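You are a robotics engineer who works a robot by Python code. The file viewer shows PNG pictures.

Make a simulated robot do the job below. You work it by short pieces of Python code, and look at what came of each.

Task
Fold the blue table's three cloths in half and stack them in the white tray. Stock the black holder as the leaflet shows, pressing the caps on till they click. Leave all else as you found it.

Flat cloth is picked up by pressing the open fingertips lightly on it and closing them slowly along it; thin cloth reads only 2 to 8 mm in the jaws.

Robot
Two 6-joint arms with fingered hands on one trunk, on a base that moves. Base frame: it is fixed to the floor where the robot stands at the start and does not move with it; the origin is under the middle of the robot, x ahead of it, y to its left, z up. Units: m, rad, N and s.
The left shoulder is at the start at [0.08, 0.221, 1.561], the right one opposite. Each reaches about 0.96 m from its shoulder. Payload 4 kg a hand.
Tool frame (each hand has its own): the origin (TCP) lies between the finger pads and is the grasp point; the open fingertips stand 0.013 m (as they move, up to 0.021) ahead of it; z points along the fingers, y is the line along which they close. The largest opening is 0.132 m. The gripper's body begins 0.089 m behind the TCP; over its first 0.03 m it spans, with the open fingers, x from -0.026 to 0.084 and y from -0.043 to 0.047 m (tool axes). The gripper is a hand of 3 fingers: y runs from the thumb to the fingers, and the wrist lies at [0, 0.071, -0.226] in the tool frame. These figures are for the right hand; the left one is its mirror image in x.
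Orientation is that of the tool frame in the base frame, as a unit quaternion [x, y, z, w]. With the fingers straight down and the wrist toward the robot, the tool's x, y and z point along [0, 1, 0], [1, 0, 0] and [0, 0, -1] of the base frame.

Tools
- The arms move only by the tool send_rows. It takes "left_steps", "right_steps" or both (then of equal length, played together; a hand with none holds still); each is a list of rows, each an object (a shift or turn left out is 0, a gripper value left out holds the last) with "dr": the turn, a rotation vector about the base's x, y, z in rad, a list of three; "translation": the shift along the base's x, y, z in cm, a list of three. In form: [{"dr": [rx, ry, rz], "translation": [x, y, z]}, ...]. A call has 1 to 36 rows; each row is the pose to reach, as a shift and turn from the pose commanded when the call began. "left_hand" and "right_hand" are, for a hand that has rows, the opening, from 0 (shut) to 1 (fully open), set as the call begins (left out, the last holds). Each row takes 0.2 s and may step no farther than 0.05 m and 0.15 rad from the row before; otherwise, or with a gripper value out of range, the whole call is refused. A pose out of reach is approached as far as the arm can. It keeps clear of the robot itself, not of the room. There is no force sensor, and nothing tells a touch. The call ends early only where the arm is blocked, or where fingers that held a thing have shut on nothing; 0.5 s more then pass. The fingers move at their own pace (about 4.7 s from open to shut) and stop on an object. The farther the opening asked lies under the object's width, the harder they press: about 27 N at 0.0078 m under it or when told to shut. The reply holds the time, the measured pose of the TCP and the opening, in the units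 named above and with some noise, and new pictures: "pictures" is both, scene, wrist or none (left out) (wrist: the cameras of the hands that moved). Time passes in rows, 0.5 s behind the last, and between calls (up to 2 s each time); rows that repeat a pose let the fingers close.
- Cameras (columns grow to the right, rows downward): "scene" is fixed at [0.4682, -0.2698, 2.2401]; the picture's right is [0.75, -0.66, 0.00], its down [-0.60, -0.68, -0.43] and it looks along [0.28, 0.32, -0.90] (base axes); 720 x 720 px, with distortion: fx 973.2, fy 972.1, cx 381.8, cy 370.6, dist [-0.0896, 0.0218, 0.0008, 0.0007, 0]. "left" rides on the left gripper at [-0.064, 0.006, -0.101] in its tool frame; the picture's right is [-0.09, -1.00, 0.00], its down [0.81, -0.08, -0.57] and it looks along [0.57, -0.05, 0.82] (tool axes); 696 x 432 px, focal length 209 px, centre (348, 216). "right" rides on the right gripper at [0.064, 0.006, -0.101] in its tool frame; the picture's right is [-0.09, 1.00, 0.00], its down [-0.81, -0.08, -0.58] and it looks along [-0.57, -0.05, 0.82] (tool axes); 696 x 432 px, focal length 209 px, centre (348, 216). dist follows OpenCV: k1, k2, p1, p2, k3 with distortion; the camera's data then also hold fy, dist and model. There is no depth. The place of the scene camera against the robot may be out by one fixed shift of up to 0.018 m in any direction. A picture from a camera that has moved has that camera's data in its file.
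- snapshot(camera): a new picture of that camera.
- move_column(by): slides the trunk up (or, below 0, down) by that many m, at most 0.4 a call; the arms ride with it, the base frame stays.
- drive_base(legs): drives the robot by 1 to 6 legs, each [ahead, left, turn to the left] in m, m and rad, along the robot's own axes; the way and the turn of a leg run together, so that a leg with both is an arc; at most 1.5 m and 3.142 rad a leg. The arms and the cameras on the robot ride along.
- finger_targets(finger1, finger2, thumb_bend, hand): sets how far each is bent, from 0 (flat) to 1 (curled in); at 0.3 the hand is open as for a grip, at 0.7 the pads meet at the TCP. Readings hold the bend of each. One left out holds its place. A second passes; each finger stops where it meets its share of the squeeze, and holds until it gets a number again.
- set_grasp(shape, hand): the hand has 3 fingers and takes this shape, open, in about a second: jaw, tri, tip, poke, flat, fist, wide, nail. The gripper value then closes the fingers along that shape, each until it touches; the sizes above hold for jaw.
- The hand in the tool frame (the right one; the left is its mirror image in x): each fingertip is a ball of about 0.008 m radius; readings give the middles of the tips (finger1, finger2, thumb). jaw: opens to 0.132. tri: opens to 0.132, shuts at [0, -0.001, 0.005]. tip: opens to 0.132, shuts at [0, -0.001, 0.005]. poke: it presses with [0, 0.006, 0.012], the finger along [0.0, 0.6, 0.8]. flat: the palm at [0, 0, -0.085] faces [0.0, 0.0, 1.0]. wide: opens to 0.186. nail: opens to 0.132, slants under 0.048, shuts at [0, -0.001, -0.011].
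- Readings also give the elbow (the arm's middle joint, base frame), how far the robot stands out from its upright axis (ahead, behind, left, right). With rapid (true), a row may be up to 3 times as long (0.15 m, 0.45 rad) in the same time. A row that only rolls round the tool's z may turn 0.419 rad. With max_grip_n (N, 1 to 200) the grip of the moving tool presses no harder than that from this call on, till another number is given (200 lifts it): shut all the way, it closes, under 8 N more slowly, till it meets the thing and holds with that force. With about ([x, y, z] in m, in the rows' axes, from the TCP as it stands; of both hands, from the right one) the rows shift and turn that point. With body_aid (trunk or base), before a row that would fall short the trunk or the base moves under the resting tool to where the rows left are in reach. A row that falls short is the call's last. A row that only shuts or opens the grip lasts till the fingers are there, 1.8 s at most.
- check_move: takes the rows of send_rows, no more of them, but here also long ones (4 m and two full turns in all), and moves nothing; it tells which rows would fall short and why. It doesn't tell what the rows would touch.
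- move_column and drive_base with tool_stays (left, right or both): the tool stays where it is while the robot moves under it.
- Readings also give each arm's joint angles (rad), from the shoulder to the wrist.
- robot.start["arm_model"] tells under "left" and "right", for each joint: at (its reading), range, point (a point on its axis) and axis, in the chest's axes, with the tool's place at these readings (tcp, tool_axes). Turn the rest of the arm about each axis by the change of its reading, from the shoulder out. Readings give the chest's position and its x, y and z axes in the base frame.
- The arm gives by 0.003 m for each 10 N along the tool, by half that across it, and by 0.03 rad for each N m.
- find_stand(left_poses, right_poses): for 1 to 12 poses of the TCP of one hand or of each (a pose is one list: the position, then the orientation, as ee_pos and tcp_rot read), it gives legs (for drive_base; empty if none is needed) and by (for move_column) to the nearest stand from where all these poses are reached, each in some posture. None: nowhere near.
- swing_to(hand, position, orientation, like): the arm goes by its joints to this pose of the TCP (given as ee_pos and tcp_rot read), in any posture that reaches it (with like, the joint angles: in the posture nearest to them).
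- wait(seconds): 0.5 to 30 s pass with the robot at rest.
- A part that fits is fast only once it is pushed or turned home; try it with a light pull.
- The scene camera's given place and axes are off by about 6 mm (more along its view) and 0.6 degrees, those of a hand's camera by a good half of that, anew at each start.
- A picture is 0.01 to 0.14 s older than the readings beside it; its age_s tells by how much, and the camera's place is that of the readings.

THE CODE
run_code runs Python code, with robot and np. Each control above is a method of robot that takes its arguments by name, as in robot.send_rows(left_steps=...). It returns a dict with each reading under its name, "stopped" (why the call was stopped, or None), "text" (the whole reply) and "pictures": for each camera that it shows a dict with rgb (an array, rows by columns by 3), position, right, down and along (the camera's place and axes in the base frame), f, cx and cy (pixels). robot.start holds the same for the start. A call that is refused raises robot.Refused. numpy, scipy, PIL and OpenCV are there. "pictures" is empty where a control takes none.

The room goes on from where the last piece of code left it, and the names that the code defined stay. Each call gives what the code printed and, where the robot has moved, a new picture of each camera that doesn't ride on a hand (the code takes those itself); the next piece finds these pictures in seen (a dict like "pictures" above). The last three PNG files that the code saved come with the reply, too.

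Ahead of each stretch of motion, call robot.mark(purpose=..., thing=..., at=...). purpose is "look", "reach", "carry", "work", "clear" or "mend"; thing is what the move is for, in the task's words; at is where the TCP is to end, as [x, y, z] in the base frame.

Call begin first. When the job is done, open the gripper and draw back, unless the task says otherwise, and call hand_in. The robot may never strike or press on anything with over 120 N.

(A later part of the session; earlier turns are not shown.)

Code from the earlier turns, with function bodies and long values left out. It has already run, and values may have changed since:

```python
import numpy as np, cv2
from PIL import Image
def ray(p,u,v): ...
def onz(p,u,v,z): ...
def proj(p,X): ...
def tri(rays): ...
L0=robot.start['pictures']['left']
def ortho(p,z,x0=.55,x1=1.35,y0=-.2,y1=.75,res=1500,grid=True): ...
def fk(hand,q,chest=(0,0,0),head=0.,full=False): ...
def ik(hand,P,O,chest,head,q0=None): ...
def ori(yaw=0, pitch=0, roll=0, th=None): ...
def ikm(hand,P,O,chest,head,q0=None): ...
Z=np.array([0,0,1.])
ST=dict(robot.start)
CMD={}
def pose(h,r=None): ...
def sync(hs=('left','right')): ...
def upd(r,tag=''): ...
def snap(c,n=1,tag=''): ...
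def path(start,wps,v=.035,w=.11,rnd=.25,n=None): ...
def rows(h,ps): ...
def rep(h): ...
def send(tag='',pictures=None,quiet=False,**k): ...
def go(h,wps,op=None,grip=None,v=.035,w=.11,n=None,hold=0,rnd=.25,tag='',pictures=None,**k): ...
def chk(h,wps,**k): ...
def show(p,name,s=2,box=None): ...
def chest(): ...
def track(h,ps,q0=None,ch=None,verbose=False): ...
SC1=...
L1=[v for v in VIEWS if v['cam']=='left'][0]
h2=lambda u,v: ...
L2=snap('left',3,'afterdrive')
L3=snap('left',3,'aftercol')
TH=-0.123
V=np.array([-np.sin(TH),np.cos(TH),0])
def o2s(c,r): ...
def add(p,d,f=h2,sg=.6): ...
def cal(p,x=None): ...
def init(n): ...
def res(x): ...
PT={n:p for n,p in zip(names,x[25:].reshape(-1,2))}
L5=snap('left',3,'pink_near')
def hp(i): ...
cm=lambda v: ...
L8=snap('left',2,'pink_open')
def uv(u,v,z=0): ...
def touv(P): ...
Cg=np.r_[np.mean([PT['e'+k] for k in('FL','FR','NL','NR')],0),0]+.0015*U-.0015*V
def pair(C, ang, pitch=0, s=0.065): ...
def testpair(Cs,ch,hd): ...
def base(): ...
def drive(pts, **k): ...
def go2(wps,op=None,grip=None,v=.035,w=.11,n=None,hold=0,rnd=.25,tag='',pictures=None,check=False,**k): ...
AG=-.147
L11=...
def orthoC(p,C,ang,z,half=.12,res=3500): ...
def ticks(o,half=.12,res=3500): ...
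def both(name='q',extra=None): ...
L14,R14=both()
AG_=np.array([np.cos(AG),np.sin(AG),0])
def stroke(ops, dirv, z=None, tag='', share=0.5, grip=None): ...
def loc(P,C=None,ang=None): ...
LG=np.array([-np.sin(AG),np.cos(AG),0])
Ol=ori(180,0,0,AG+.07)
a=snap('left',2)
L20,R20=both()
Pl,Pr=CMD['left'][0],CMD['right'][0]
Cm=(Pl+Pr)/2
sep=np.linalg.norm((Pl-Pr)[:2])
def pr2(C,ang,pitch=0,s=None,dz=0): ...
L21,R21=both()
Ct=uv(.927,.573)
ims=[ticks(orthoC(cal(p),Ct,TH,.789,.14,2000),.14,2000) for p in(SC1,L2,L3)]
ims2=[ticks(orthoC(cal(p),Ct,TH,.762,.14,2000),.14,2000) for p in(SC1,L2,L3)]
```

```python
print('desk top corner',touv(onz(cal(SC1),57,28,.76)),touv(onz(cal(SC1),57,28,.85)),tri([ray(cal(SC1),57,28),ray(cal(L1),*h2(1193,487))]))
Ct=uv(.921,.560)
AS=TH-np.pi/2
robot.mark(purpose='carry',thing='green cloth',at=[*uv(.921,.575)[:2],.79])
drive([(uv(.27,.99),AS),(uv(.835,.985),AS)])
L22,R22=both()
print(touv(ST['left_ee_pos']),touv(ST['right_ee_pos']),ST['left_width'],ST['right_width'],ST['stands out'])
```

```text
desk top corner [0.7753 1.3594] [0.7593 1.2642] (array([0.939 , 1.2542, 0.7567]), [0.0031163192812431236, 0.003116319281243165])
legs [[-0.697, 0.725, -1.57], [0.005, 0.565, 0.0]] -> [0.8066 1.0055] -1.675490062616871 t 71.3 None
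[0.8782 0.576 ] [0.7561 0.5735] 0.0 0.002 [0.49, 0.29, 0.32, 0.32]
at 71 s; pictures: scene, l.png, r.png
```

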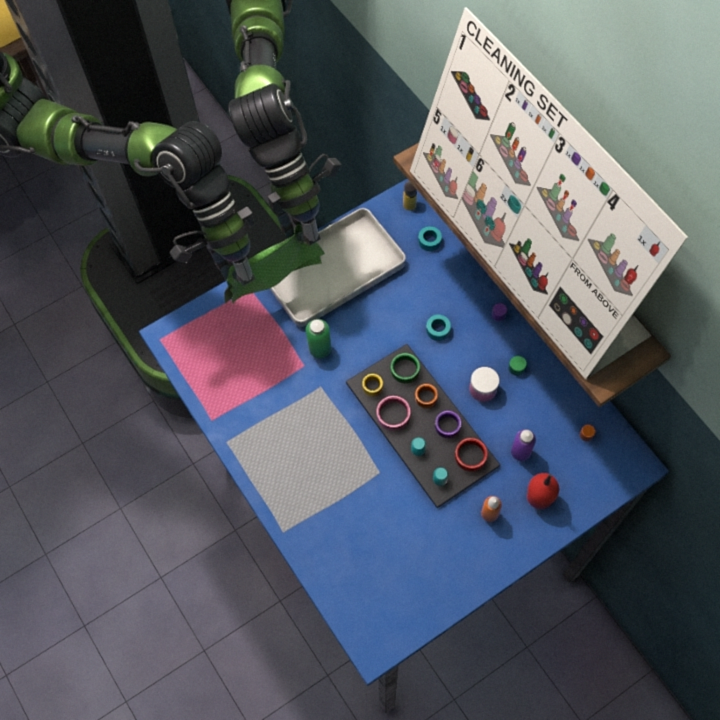

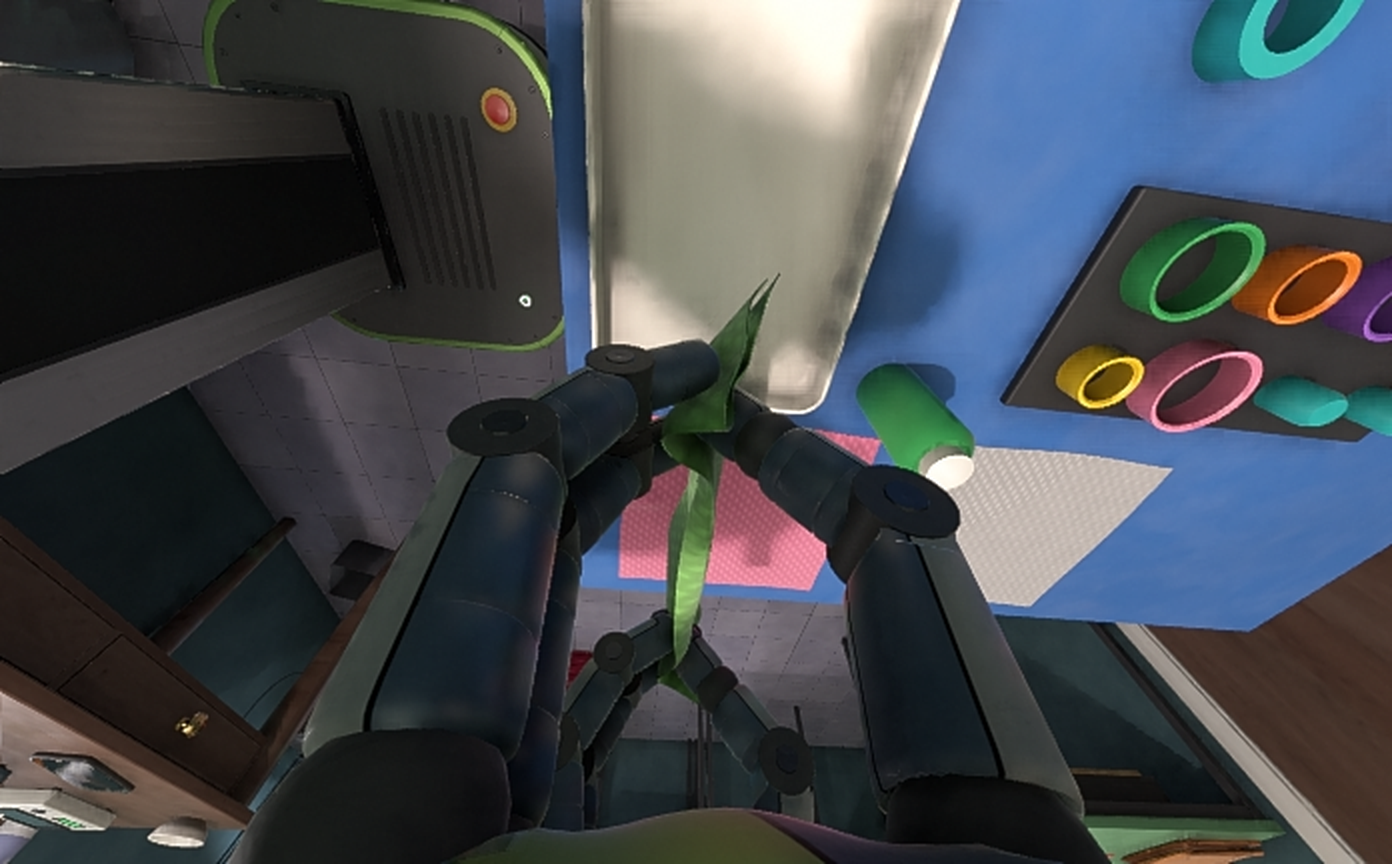

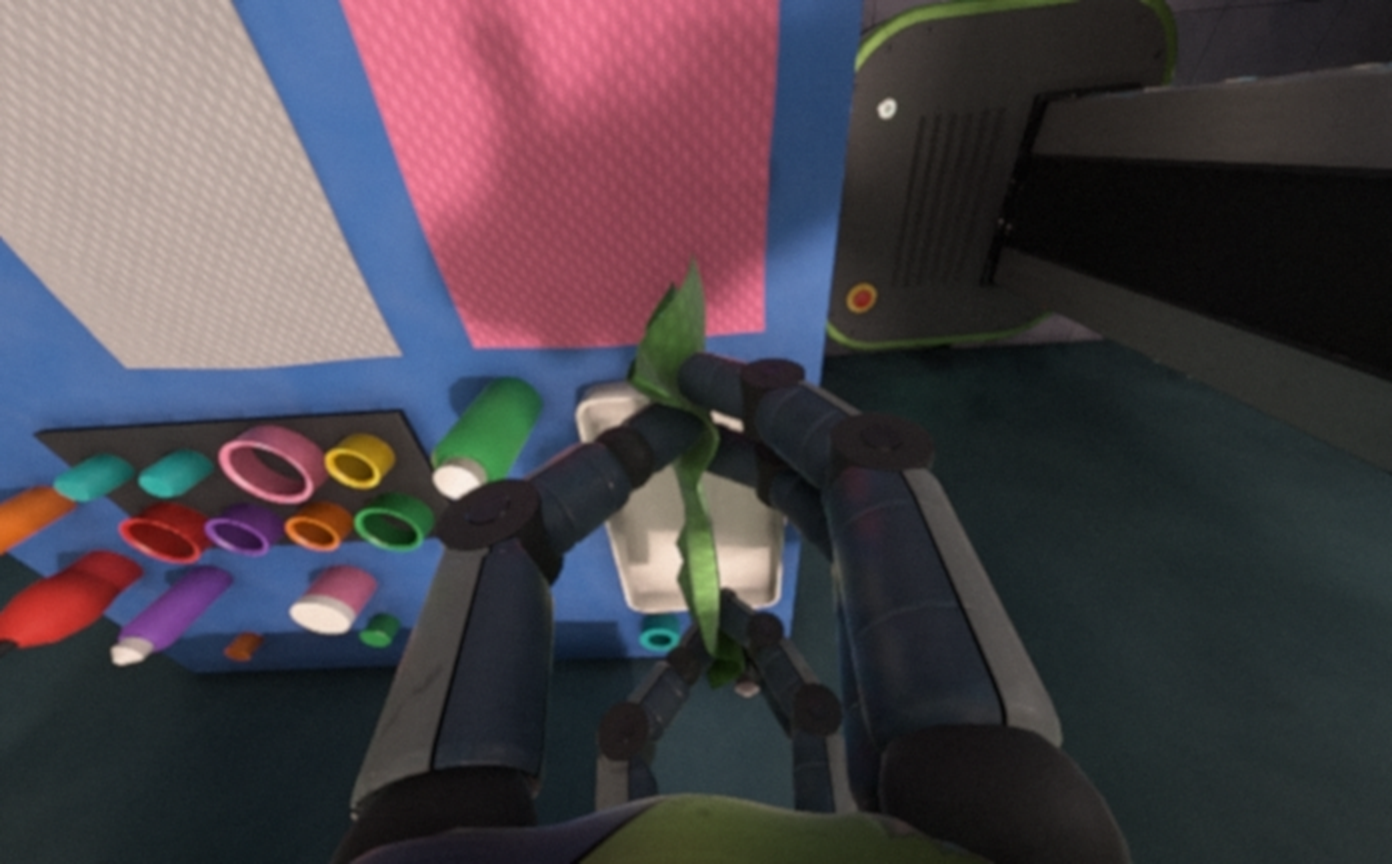

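```python
for p,d in((L22,dict(hFL=(1143,187),hNL=(1004,402),gNL=(1031,605),gFR=(1172,469),tNR=(1248,631))),(R22,dict(gFL=(402,356),gFR=(125,366),hNL=(401,412),hNR=(37,435)))):
    for k,w_ in d.items(): print(p['cam'],k,((touv(onz(cal(p),*h2(*w_),{'h':.7665,'g':.763,'t':.76}[k[0]]))-touv(PT[k]))*1e3).round(1))
S2=snap('scene',6);show(S2,'s',7,(205,200,365,330))
# plane of the hanging cloth
o=cal(S2)
def onv(p,u_,v_,v0):
    a,d=ray(p,u_,v_);t=(v0-a@V)/(d@V);X=a+t*d;return np.r_[touv(X),X[2]]
sync()
def lay(uc,v0,zf,s,dz=.0,H=.066):
    # v0: where the open edges are to lie; zf: height of the floor they lie on
    return [pr2(uv(uc,v0-.012,zf+H+.022),AS,10,s,dz),pr2(uv(uc,v0-.004,zf+H+.002),AS,15,s,dz),pr2(uv(uc,v0+.022,zf+H-.008),AS,22,s,dz),pr2(uv(uc,v0+.048,zf+H-.024),AS,28,s,dz),pr2(uv(uc,v0+.062,zf+.025),AS,32,s,dz)]
W=lay(.921,.517,.763,sep/2,.004)
for h in('left','right'): track(h,path(CMD[h],[w[h] for w in W]))
go2(W,check='only')
```

```text
left hFL [-0.1  0.7]
left hNL [0.6 1.5]
left gNL [  -2.2 -177.2]
left gFR [0.1 2.5]
left tNR [-3.4 -2. ]
right gFL [ 1.6 -1.8]
right gFR [-0.3 -1.7]
right hNL [ 1.2 -0.3]
right hNR [ 2.5 -3.3]
left n 10 max err 0.0000 min margin 0.10 last q [-0.27 -0.46  1.73 -1.48 -0.24 -1.58] max dq 0.59
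right n 10 max err 0.0000 min margin 0.39 last q [-1.   -0.12  1.47 -1.34 -0.99 -1.51] max dq 0.22
every row is in reach
left fingertips at the last pose, as now bent (base frame): [[1.057, 0.454, 0.78], [1.033, 0.456, 0.779], [1.044, 0.449, 0.785]]
right fingertips at the last pose, as now bent (base frame): [[0.912, 0.473, 0.783], [0.936, 0.473, 0.785], [0.923, 0.465, 0.791]]
at 71 s; pictures: scene, s.png
```

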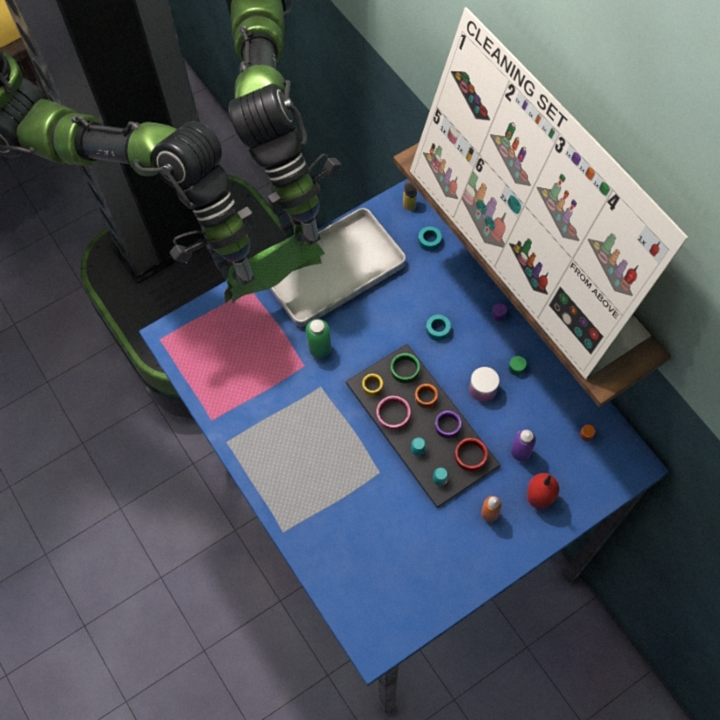

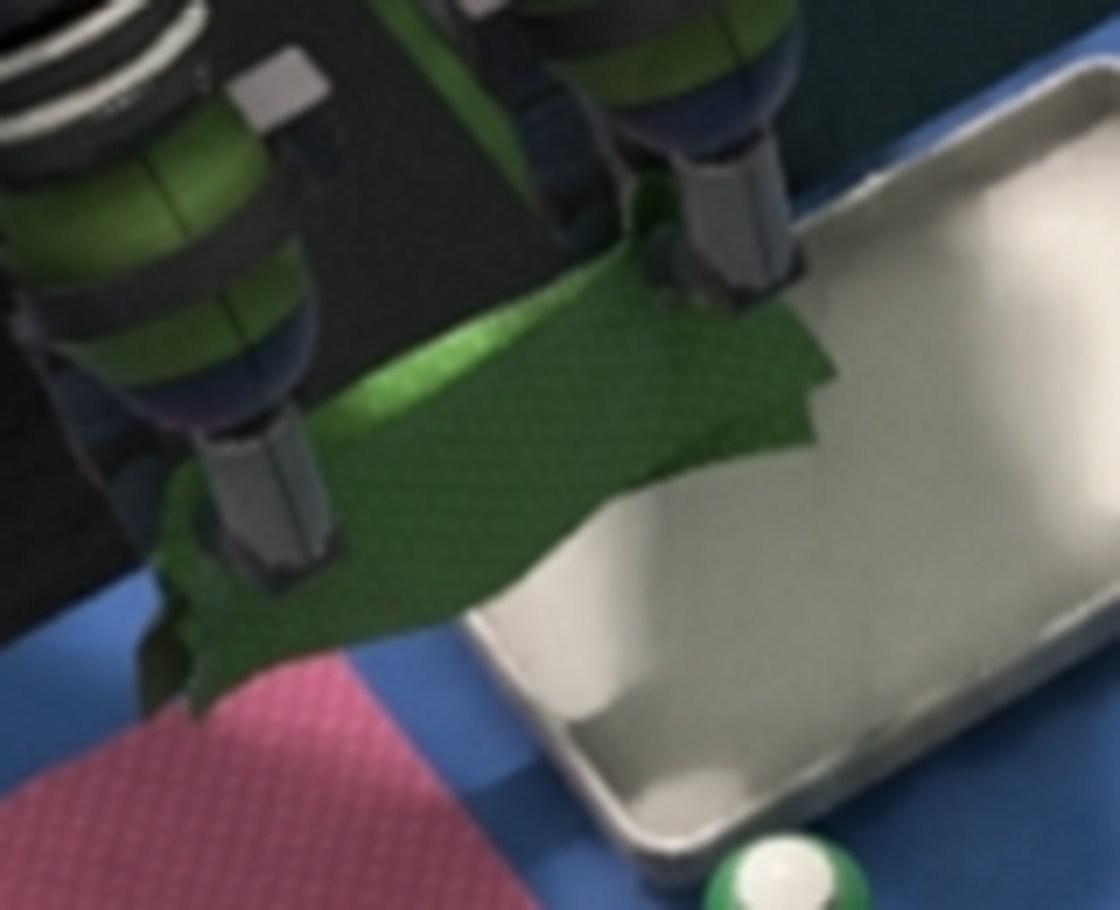

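```python
s7=lambda a,b:(205+a/7-.43,200+b/7-.43)
for n,a,p,b in [('A1',(835,376),L22,(779,274)),('A2',(835,376),L22,(767,281)),('B1',(817,441),L22,(779,274)),('B2',(817,441),L22,(767,281)),('C1',(197,717),R22,(694,258)),('C2',(197,717),R22,(672,284)),('D1',(143,718),R22,(694,258)),('D2',(143,718),R22,(672,284))]:
    X,e=tri([ray(o,*s7(*a)),ray(cal(p),*h2(*b))]);print(n,touv(X),X[2].round(4),np.round(e,4))
print(touv(ST['left_ee_pos']),ST['left_ee_pos'][2],touv(ST['right_ee_pos']),ST['right_ee_pos'][2])
print('edge mid',onv(o,*s7(560,540),.57),onv(o,*s7(450,620),.57),'crease',onv(o,*s7(470,315),.575))
show(L22,'l',6,(320,120,420,250))
```

```text
A1 [0.9049 0.5533] 0.8456 [0. 0.]
A2 [0.9036 0.5554] 0.8442 [0.0022 0.0022]
B1 [0.8987 0.5499] 0.8262 [0.002 0.002]
B2 [0.8971 0.5523] 0.8244 [0.0005 0.0005]
C1 [0.7338 0.575 ] 0.8179 [0.0041 0.0041]
C2 [0.7348 0.5657] 0.8366 [0.0002 0.0002]
D1 [0.7256 0.5749] 0.833 [0.0006 0.0006]
D2 [0.7264 0.566 ] 0.8511 [0.0042 0.0042]
[0.8782 0.576 ] 0.8973 [0.7561 0.5735] 0.9019
edge mid [0.835  0.57   0.8134] [0.8032 0.57   0.8067] crease [0.8258 0.575  0.9173]
at 71 s; pictures: l.png
```

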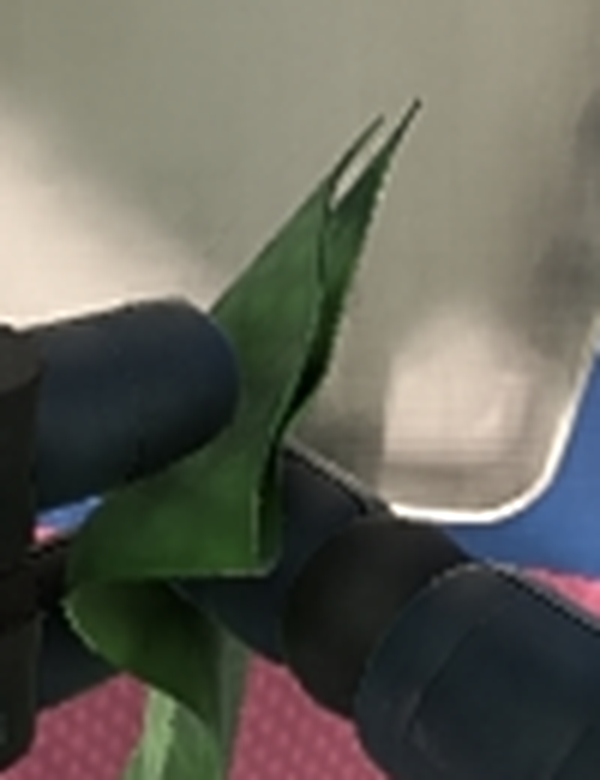

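```python
def lay(uc,v0,zf,s,dz=.0,H=.07):
    return [pr2(uv(uc,v0+.004,zf+H+.030),AS,8,s,dz),pr2(uv(uc,v0+.008,zf+H+.004),AS,12,s,dz),pr2(uv(uc,v0+.032,zf+H-.009),AS,18,s,dz),pr2(uv(uc,v0+.055,zf+H-.027),AS,24,s,dz),pr2(uv(uc,v0+H-.001,zf+.022),AS,28,s,dz)]
W=lay(.923,.513,.763,sep/2+.0005,.002)
go2(W,v=.014,w=.06,check=True,tag='glay')
L23,R23=both();show(snap('scene',4),'s',6,(240,180,420,340))
```

```text
left t=75.7 P [1.047  0.4564 0.784 ] err mm [-1.8  0.1 -0.1] rot [ 0.001  0.    -0.001] w 0.0 q [-0.25 -0.46  1.76 -1.05 -0.25 -2.01] stop None
right t=75.7 P [0.9251 0.4726 0.7859] err mm [-1.   0.2  0. ] rot [-0.001 -0.007  0.005] w 0.002 q [-0.99 -0.12  1.5  -1.24 -0.98 -1.59] stop None
at 76 s; pictures: scene, l.png, r.png, s.png
```

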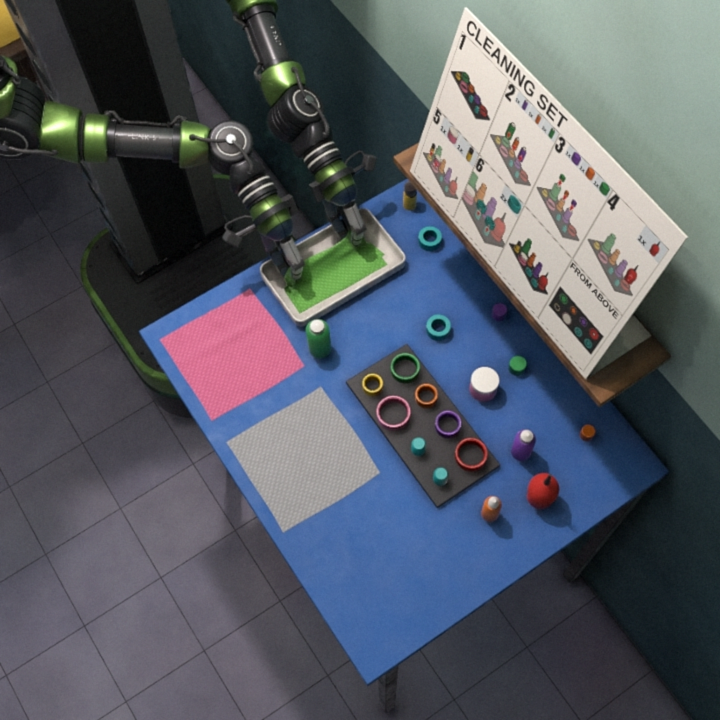

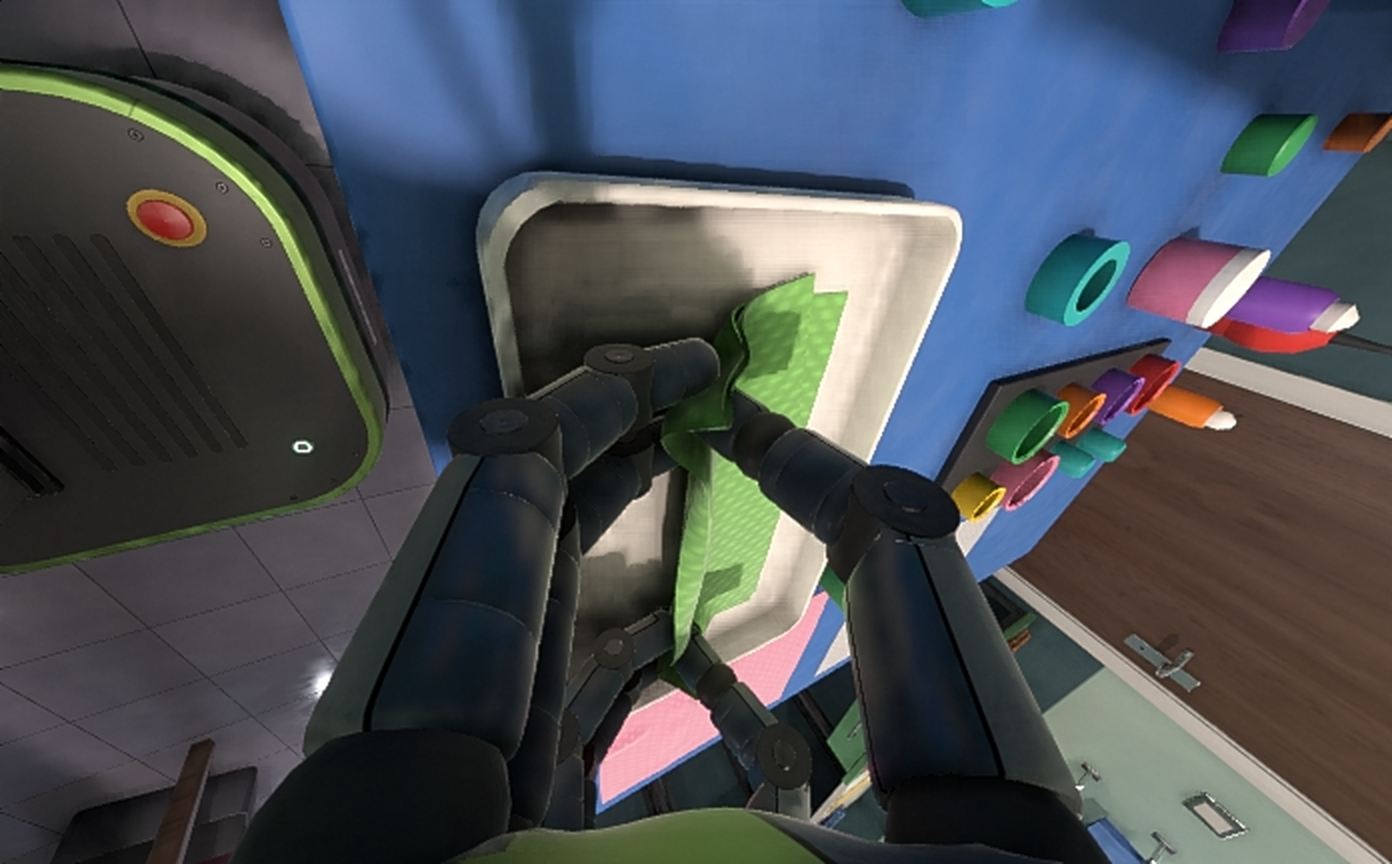

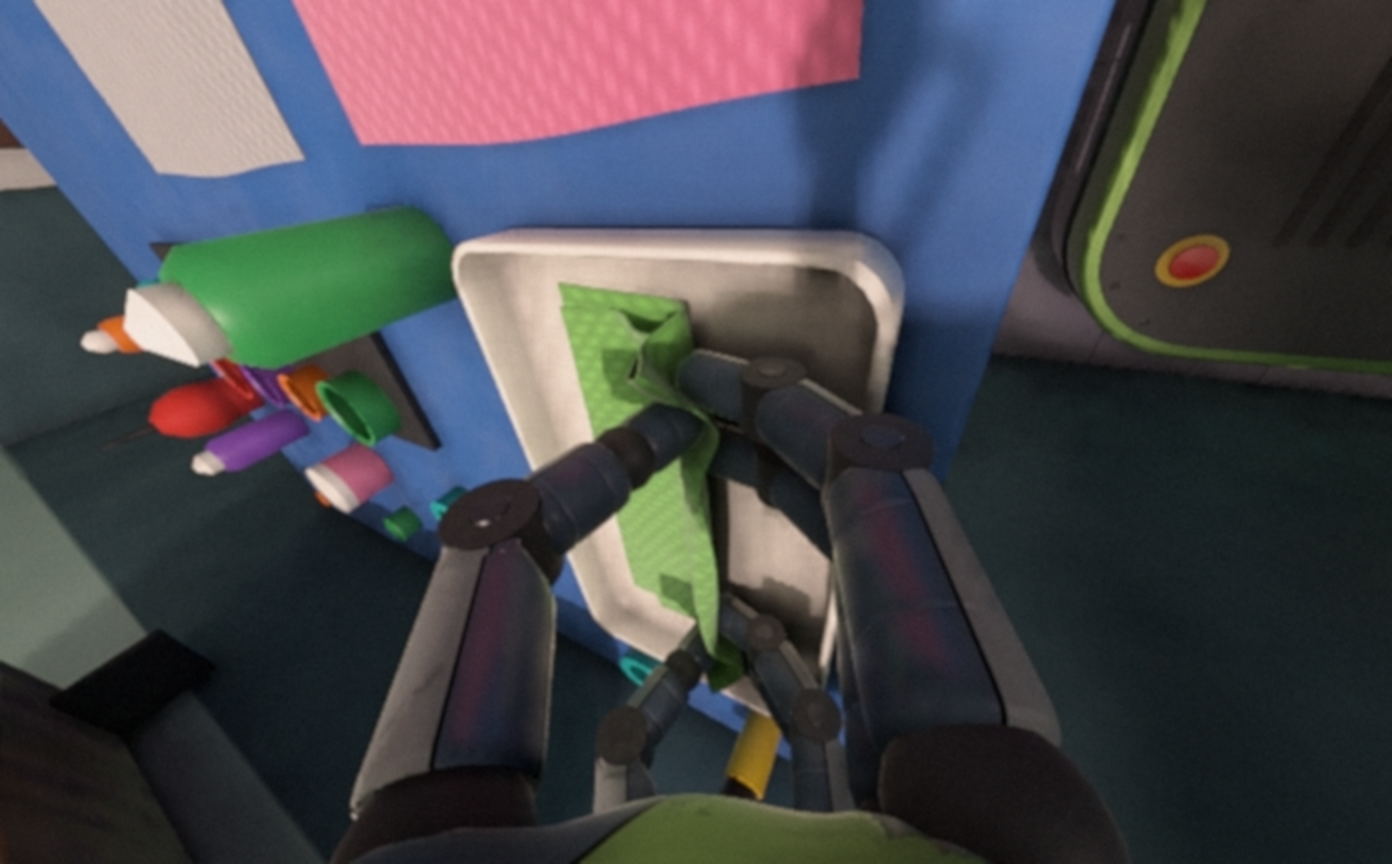

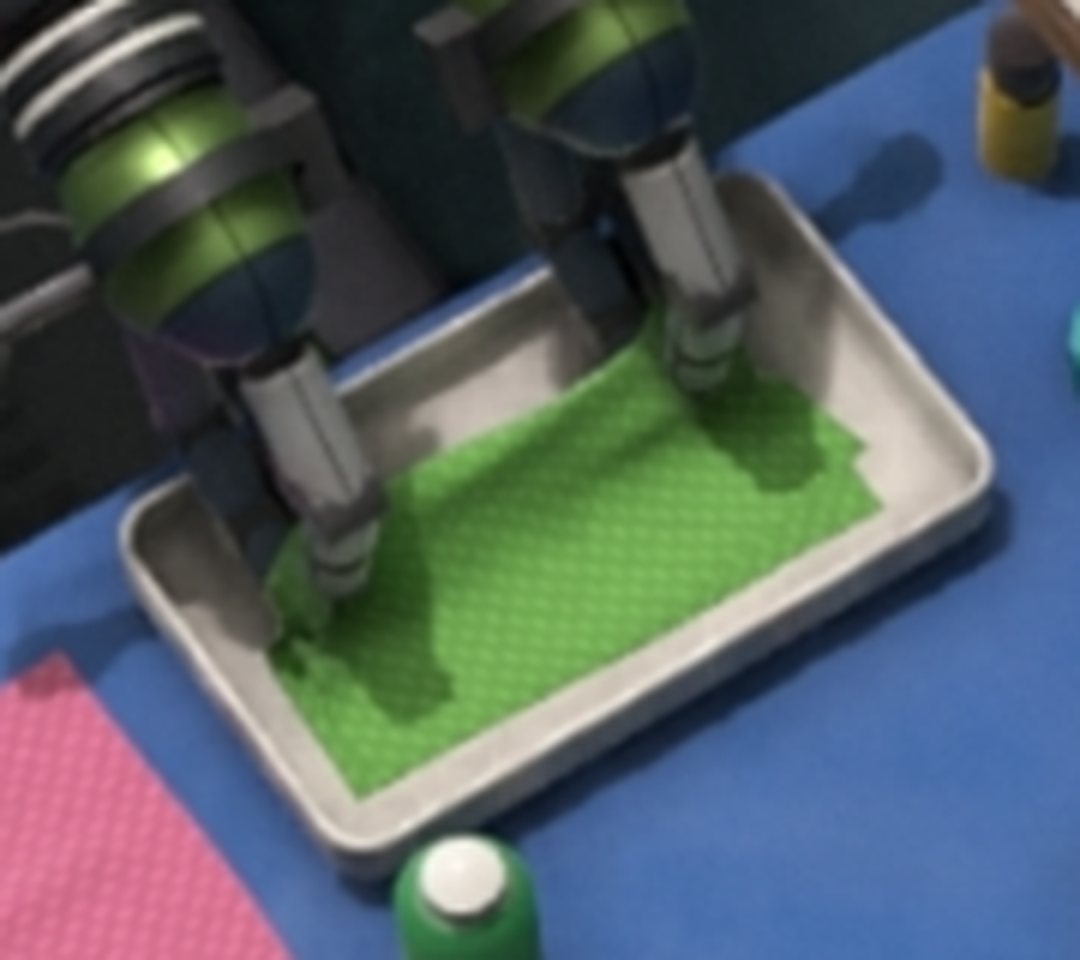

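```python
R23=snap('right',12)
def sharp(i,k=1.5,s=1.5,g=.8):
    f=i.astype(np.float32);f=f+k*(f-cv2.GaussianBlur(f,(0,0),s));return (255*(np.clip(f,0,255)/255)**g).astype(np.uint8)
show(sharp(R23['rgb']),'r',9,(265,125,385,255))
S3=snap('scene',12);show(sharp(S3['rgb'],1,1.2),'s',16,(270,260,335,325))
show(sharp(L23['rgb'],.3),'l',9,(310,260,420,370))
```

```text
at 76 s; pictures: r.png, s.png, l.png
```

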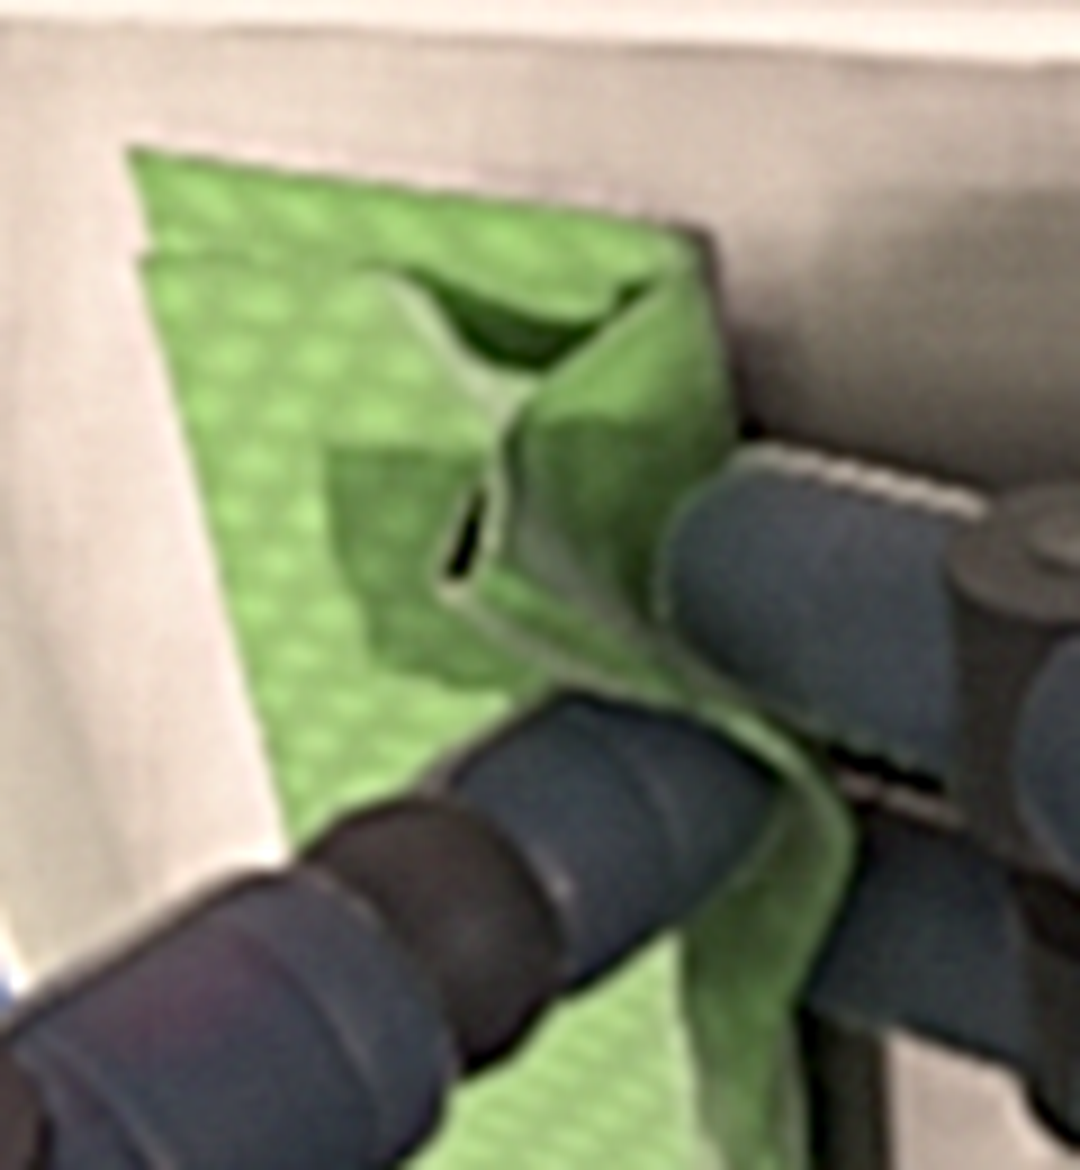

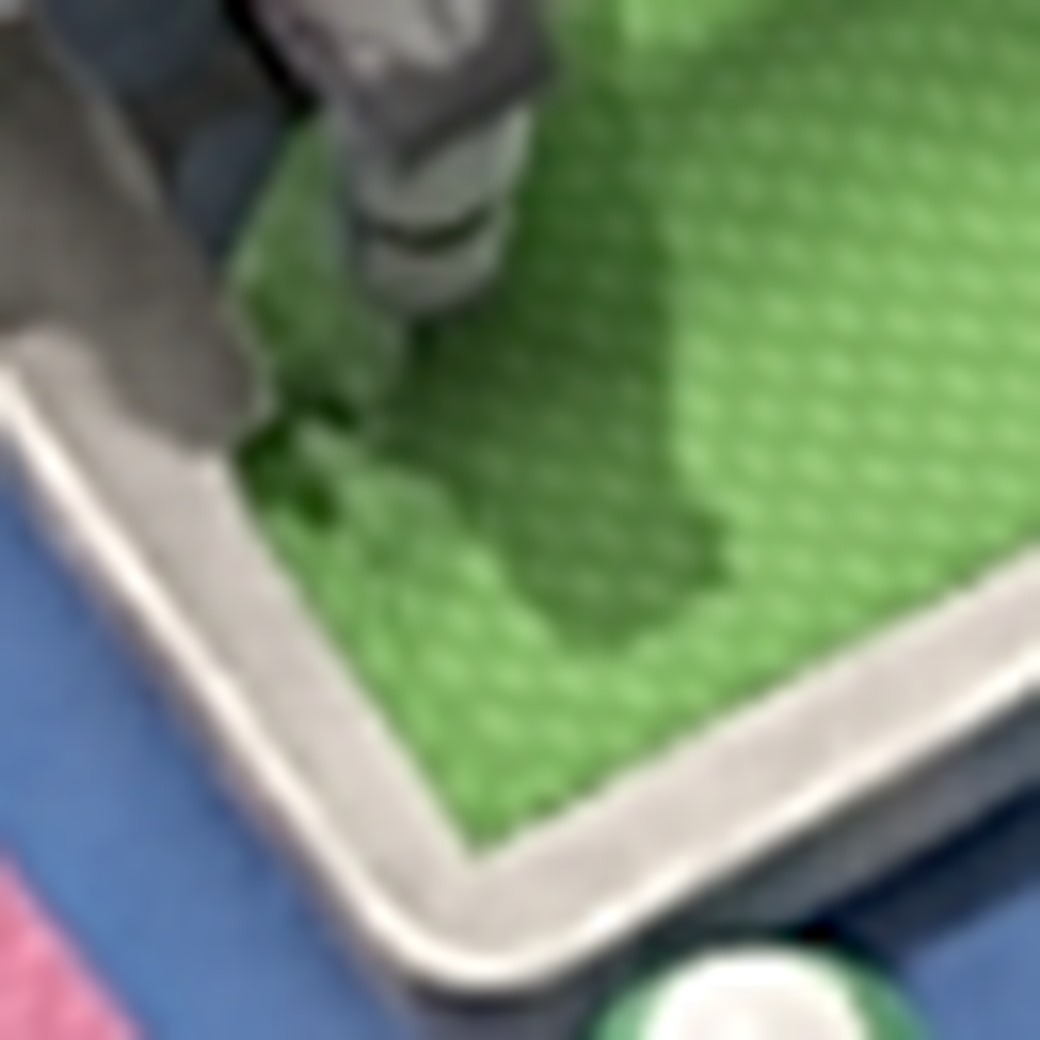

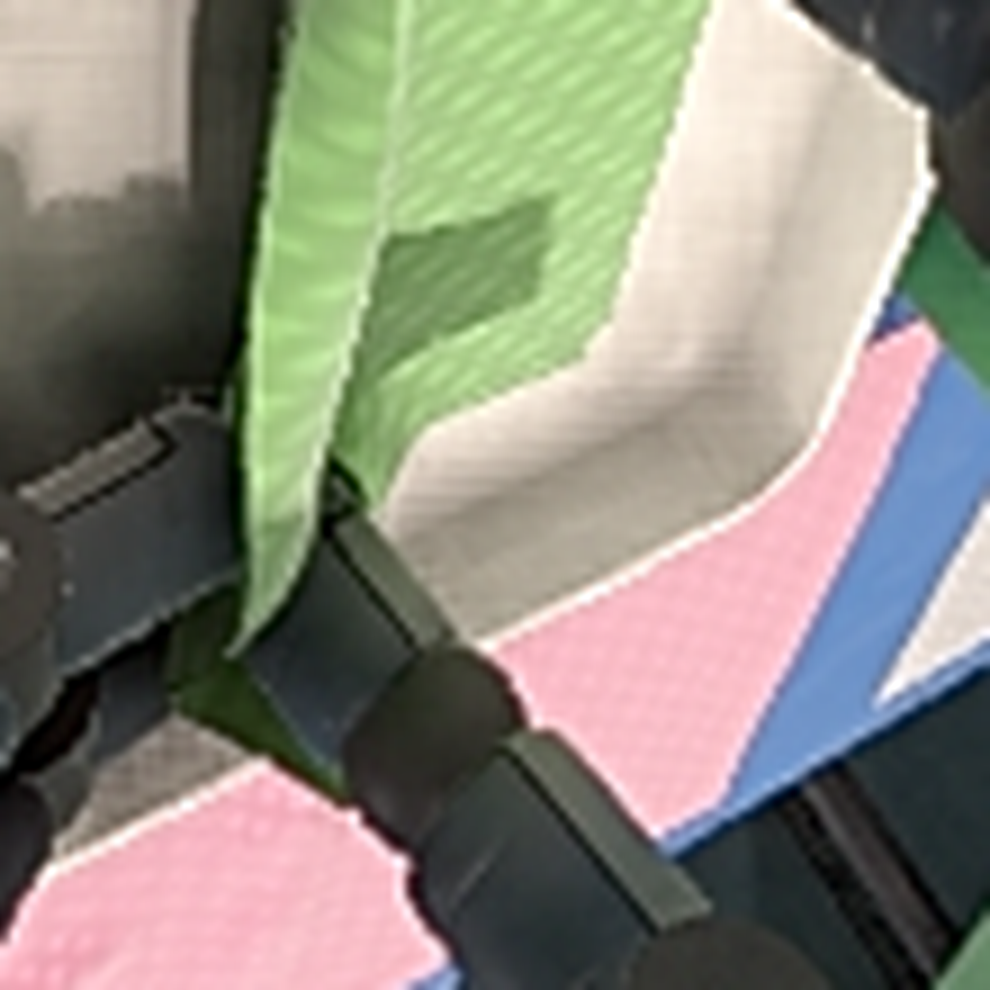

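```python
def toolpt(p,u_,v_,xt):
    a,d=ray(cal(p),u_,v_);P,O=p['tool'];a=O.T@(a-P);d=O.T@d;return a+d*(xt-a[0])/d[0]
L0['tool']=pose('left',robot.start)
for n,p,pts in [('0.132',L0,[(383,352),(333,443),(1040,535)]),('0.089',L8,[(432,355),(323,445),(1066,545)]),('0.068',L11,[(472,353),(348,440),(1044,537)]),('0.049',L5,[(506,354),(381,433),(1016,528)]),('0.023',L14,[(560,354),(435,428),(965,510)]),('0',L21,[(617,358),(500,423),(905,497)])]:
    print(n,toolpt(p,*h2(*pts[0]),-.0215),toolpt(p,*h2(*pts[1]),-.023),toolpt(p,*h2(*pts[2]),-.012))
```

```text
0.132 [-0.0215  0.0674 -0.0224] [-0.023   0.0551 -0.0536] [-0.012  -0.0557 -0.0518]
0.089 [-0.0215  0.0603 -0.0179] [-0.023   0.0583 -0.0517] [-0.012  -0.0624 -0.0518]
0.068 [-0.0215  0.055  -0.0152] [-0.023   0.058  -0.0499] [-0.012  -0.058  -0.0502]
0.049 [-0.0215  0.0459 -0.0148] [-0.023   0.0523 -0.0482] [-0.012  -0.0553 -0.0486]
0.023 [-0.0215  0.0369 -0.0118] [-0.023   0.0477 -0.0453] [-0.012  -0.0463 -0.0443]
0 [-0.0215  0.0239 -0.0113] [-0.023   0.0386 -0.0426] [-0.012  -0.0358 -0.0419]
at 76 s; pictures: none, as the robot has not moved
```

```python
robot.mark(purpose='clear',thing='green cloth',at=[*uv(.921,.62)[:2],.86])
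s_=sep/2+.0005
r=go2([pr2(uv(.923,.580,.787),AS,12,s_)],n=4,op=.125,hold=1,check=True,tag='gopen')
a,b=snap('left',2),snap('right',3)
W=[pr2(uv(.923,.592,.796),AS,3,s_),pr2(uv(.923,.611,.803),AS,0,s_),pr2(uv(.92,.62,.84),AS,3,s_)]
if r: go2(W,v=.012,w=.08,rnd=.15,check=True,tag='grelease')
L24,R24=both();show(snap('scene',4),'s',6,(240,180,420,340))
```

```text
left t=77.3 P [1.0467 0.4554 0.7872] err mm [-1.9  0.6  0.2] rot [ 0.003 -0.003 -0.001] w 0.0184 q [-0.2  -0.36  1.83 -0.26 -0.58 -2.81] stop None
right t=77.3 P [0.9242 0.4702 0.7871] err mm [-1.6  0.2  0.1] rot [-0.004 -0.001 -0.002] w 0.016 q [-0.87 -0.06  1.56 -0.82 -1.   -1.97] stop None
left t=79.5 P [1.0489 0.4952 0.8404] err mm [-1.6  0.3  0.4] rot [ 0.002  0.001 -0.001] w 0.0184 q [-0.22 -0.4   2.06 -0.17 -0.92 -2.9 ] stop None
right t=79.5 P [0.9263 0.51   0.8399] err mm [-1.4 -0.  -0.1] rot [ 0.002 -0.001 -0.003] w 0.016 q [-0.87 -0.09  1.79 -0.6  -1.24 -2.18] stop None
at 79 s; pictures: scene, l.png, r.png, s.png
```

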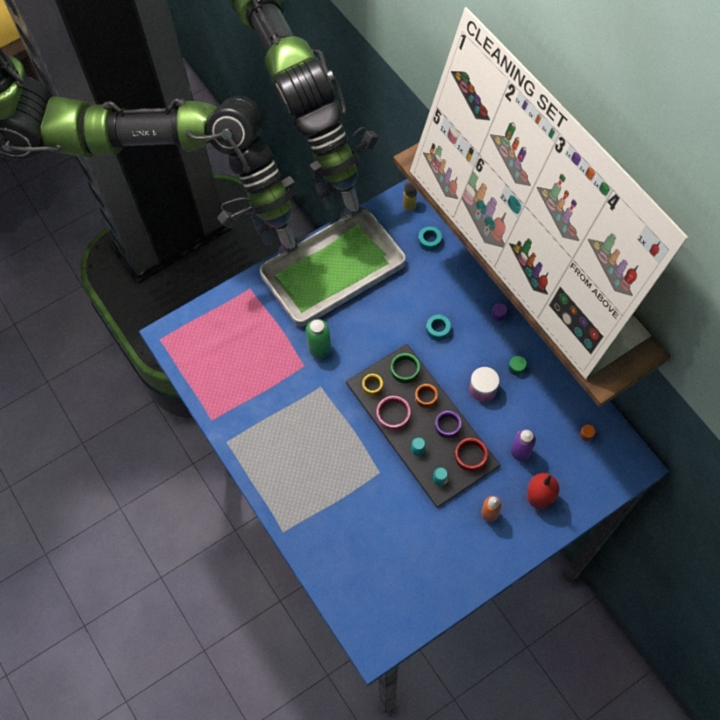

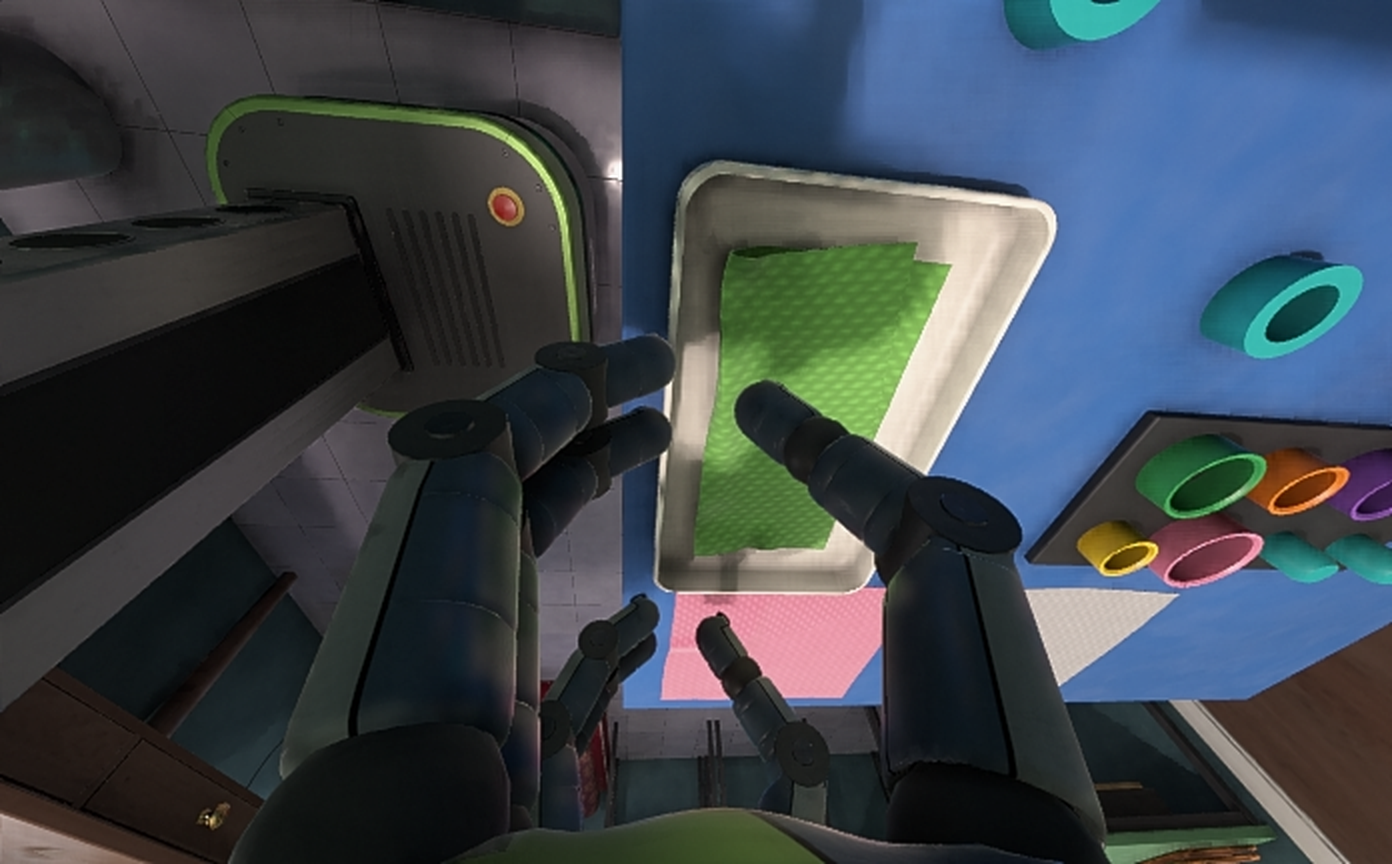

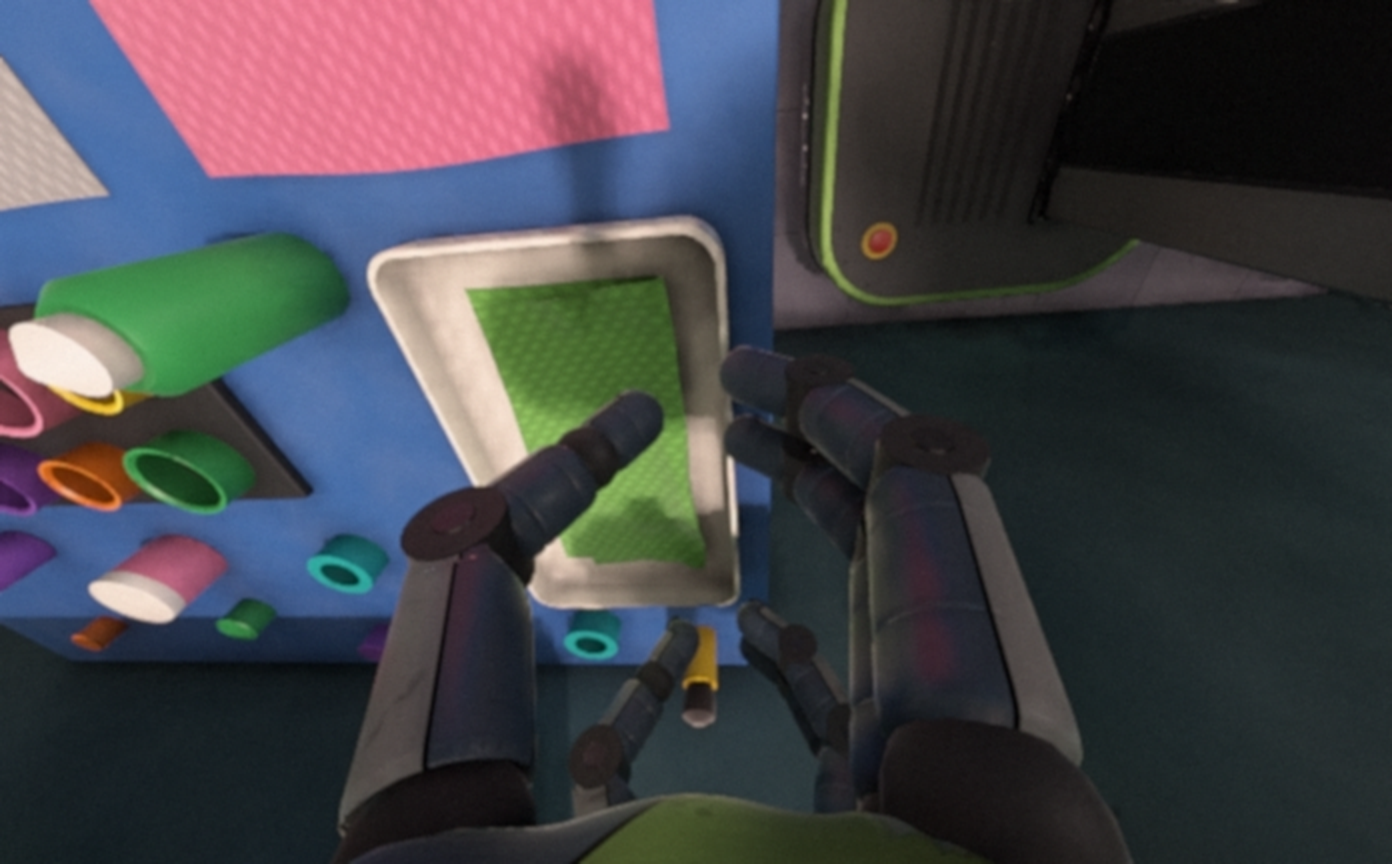

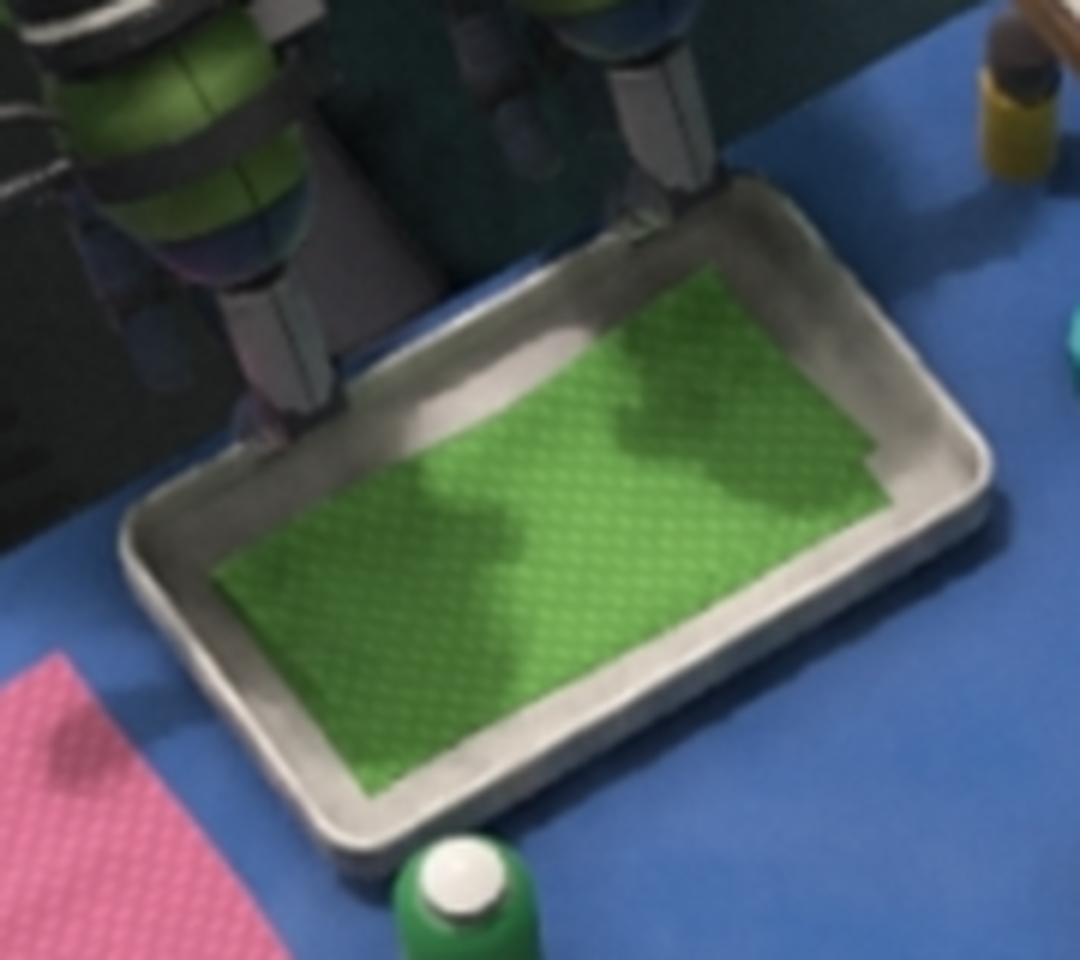

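```python
S4=snap('scene',6)
Image.fromarray(np.hstack([ticks(orthoC(cal(S4),uv(.70,.525),AS,.763)),ticks(orthoC(cal(S4),Ct,AS,.767))])).save('cmp2.png')
print('R24',touv(onz(cal(R24),*h2(210,178),.763)),touv(onz(cal(R24),*h2(668,128),.763)),'L24',touv(onz(cal(L24),*h2(661,699),.763)),touv(onz(cal(L24),*h2(843,697),.763)))
ch,hd=chest()
testpair([(uv(.70,.525,.775),AS,0),(uv(.70,.525,.775),AS-.025,0),(uv(.70,.56,.89),AS,8),(uv(.70,.3,.775),AS,0)],ch,hd)
```

```text
R24 [0.784  0.4336] [0.7856 0.613 ] L24 [0.6076 0.6191] [0.6051 0.4391]
[0.8  1.01] 1.4312 0.000/0.69 0.000/0.06 | 0.000/0.66 0.000/0.11 | 0.000/0.66 0.000/0.08 | 0.029/0.18 0.000/0.03 |
at 79 s; pictures: cmp2.png
```

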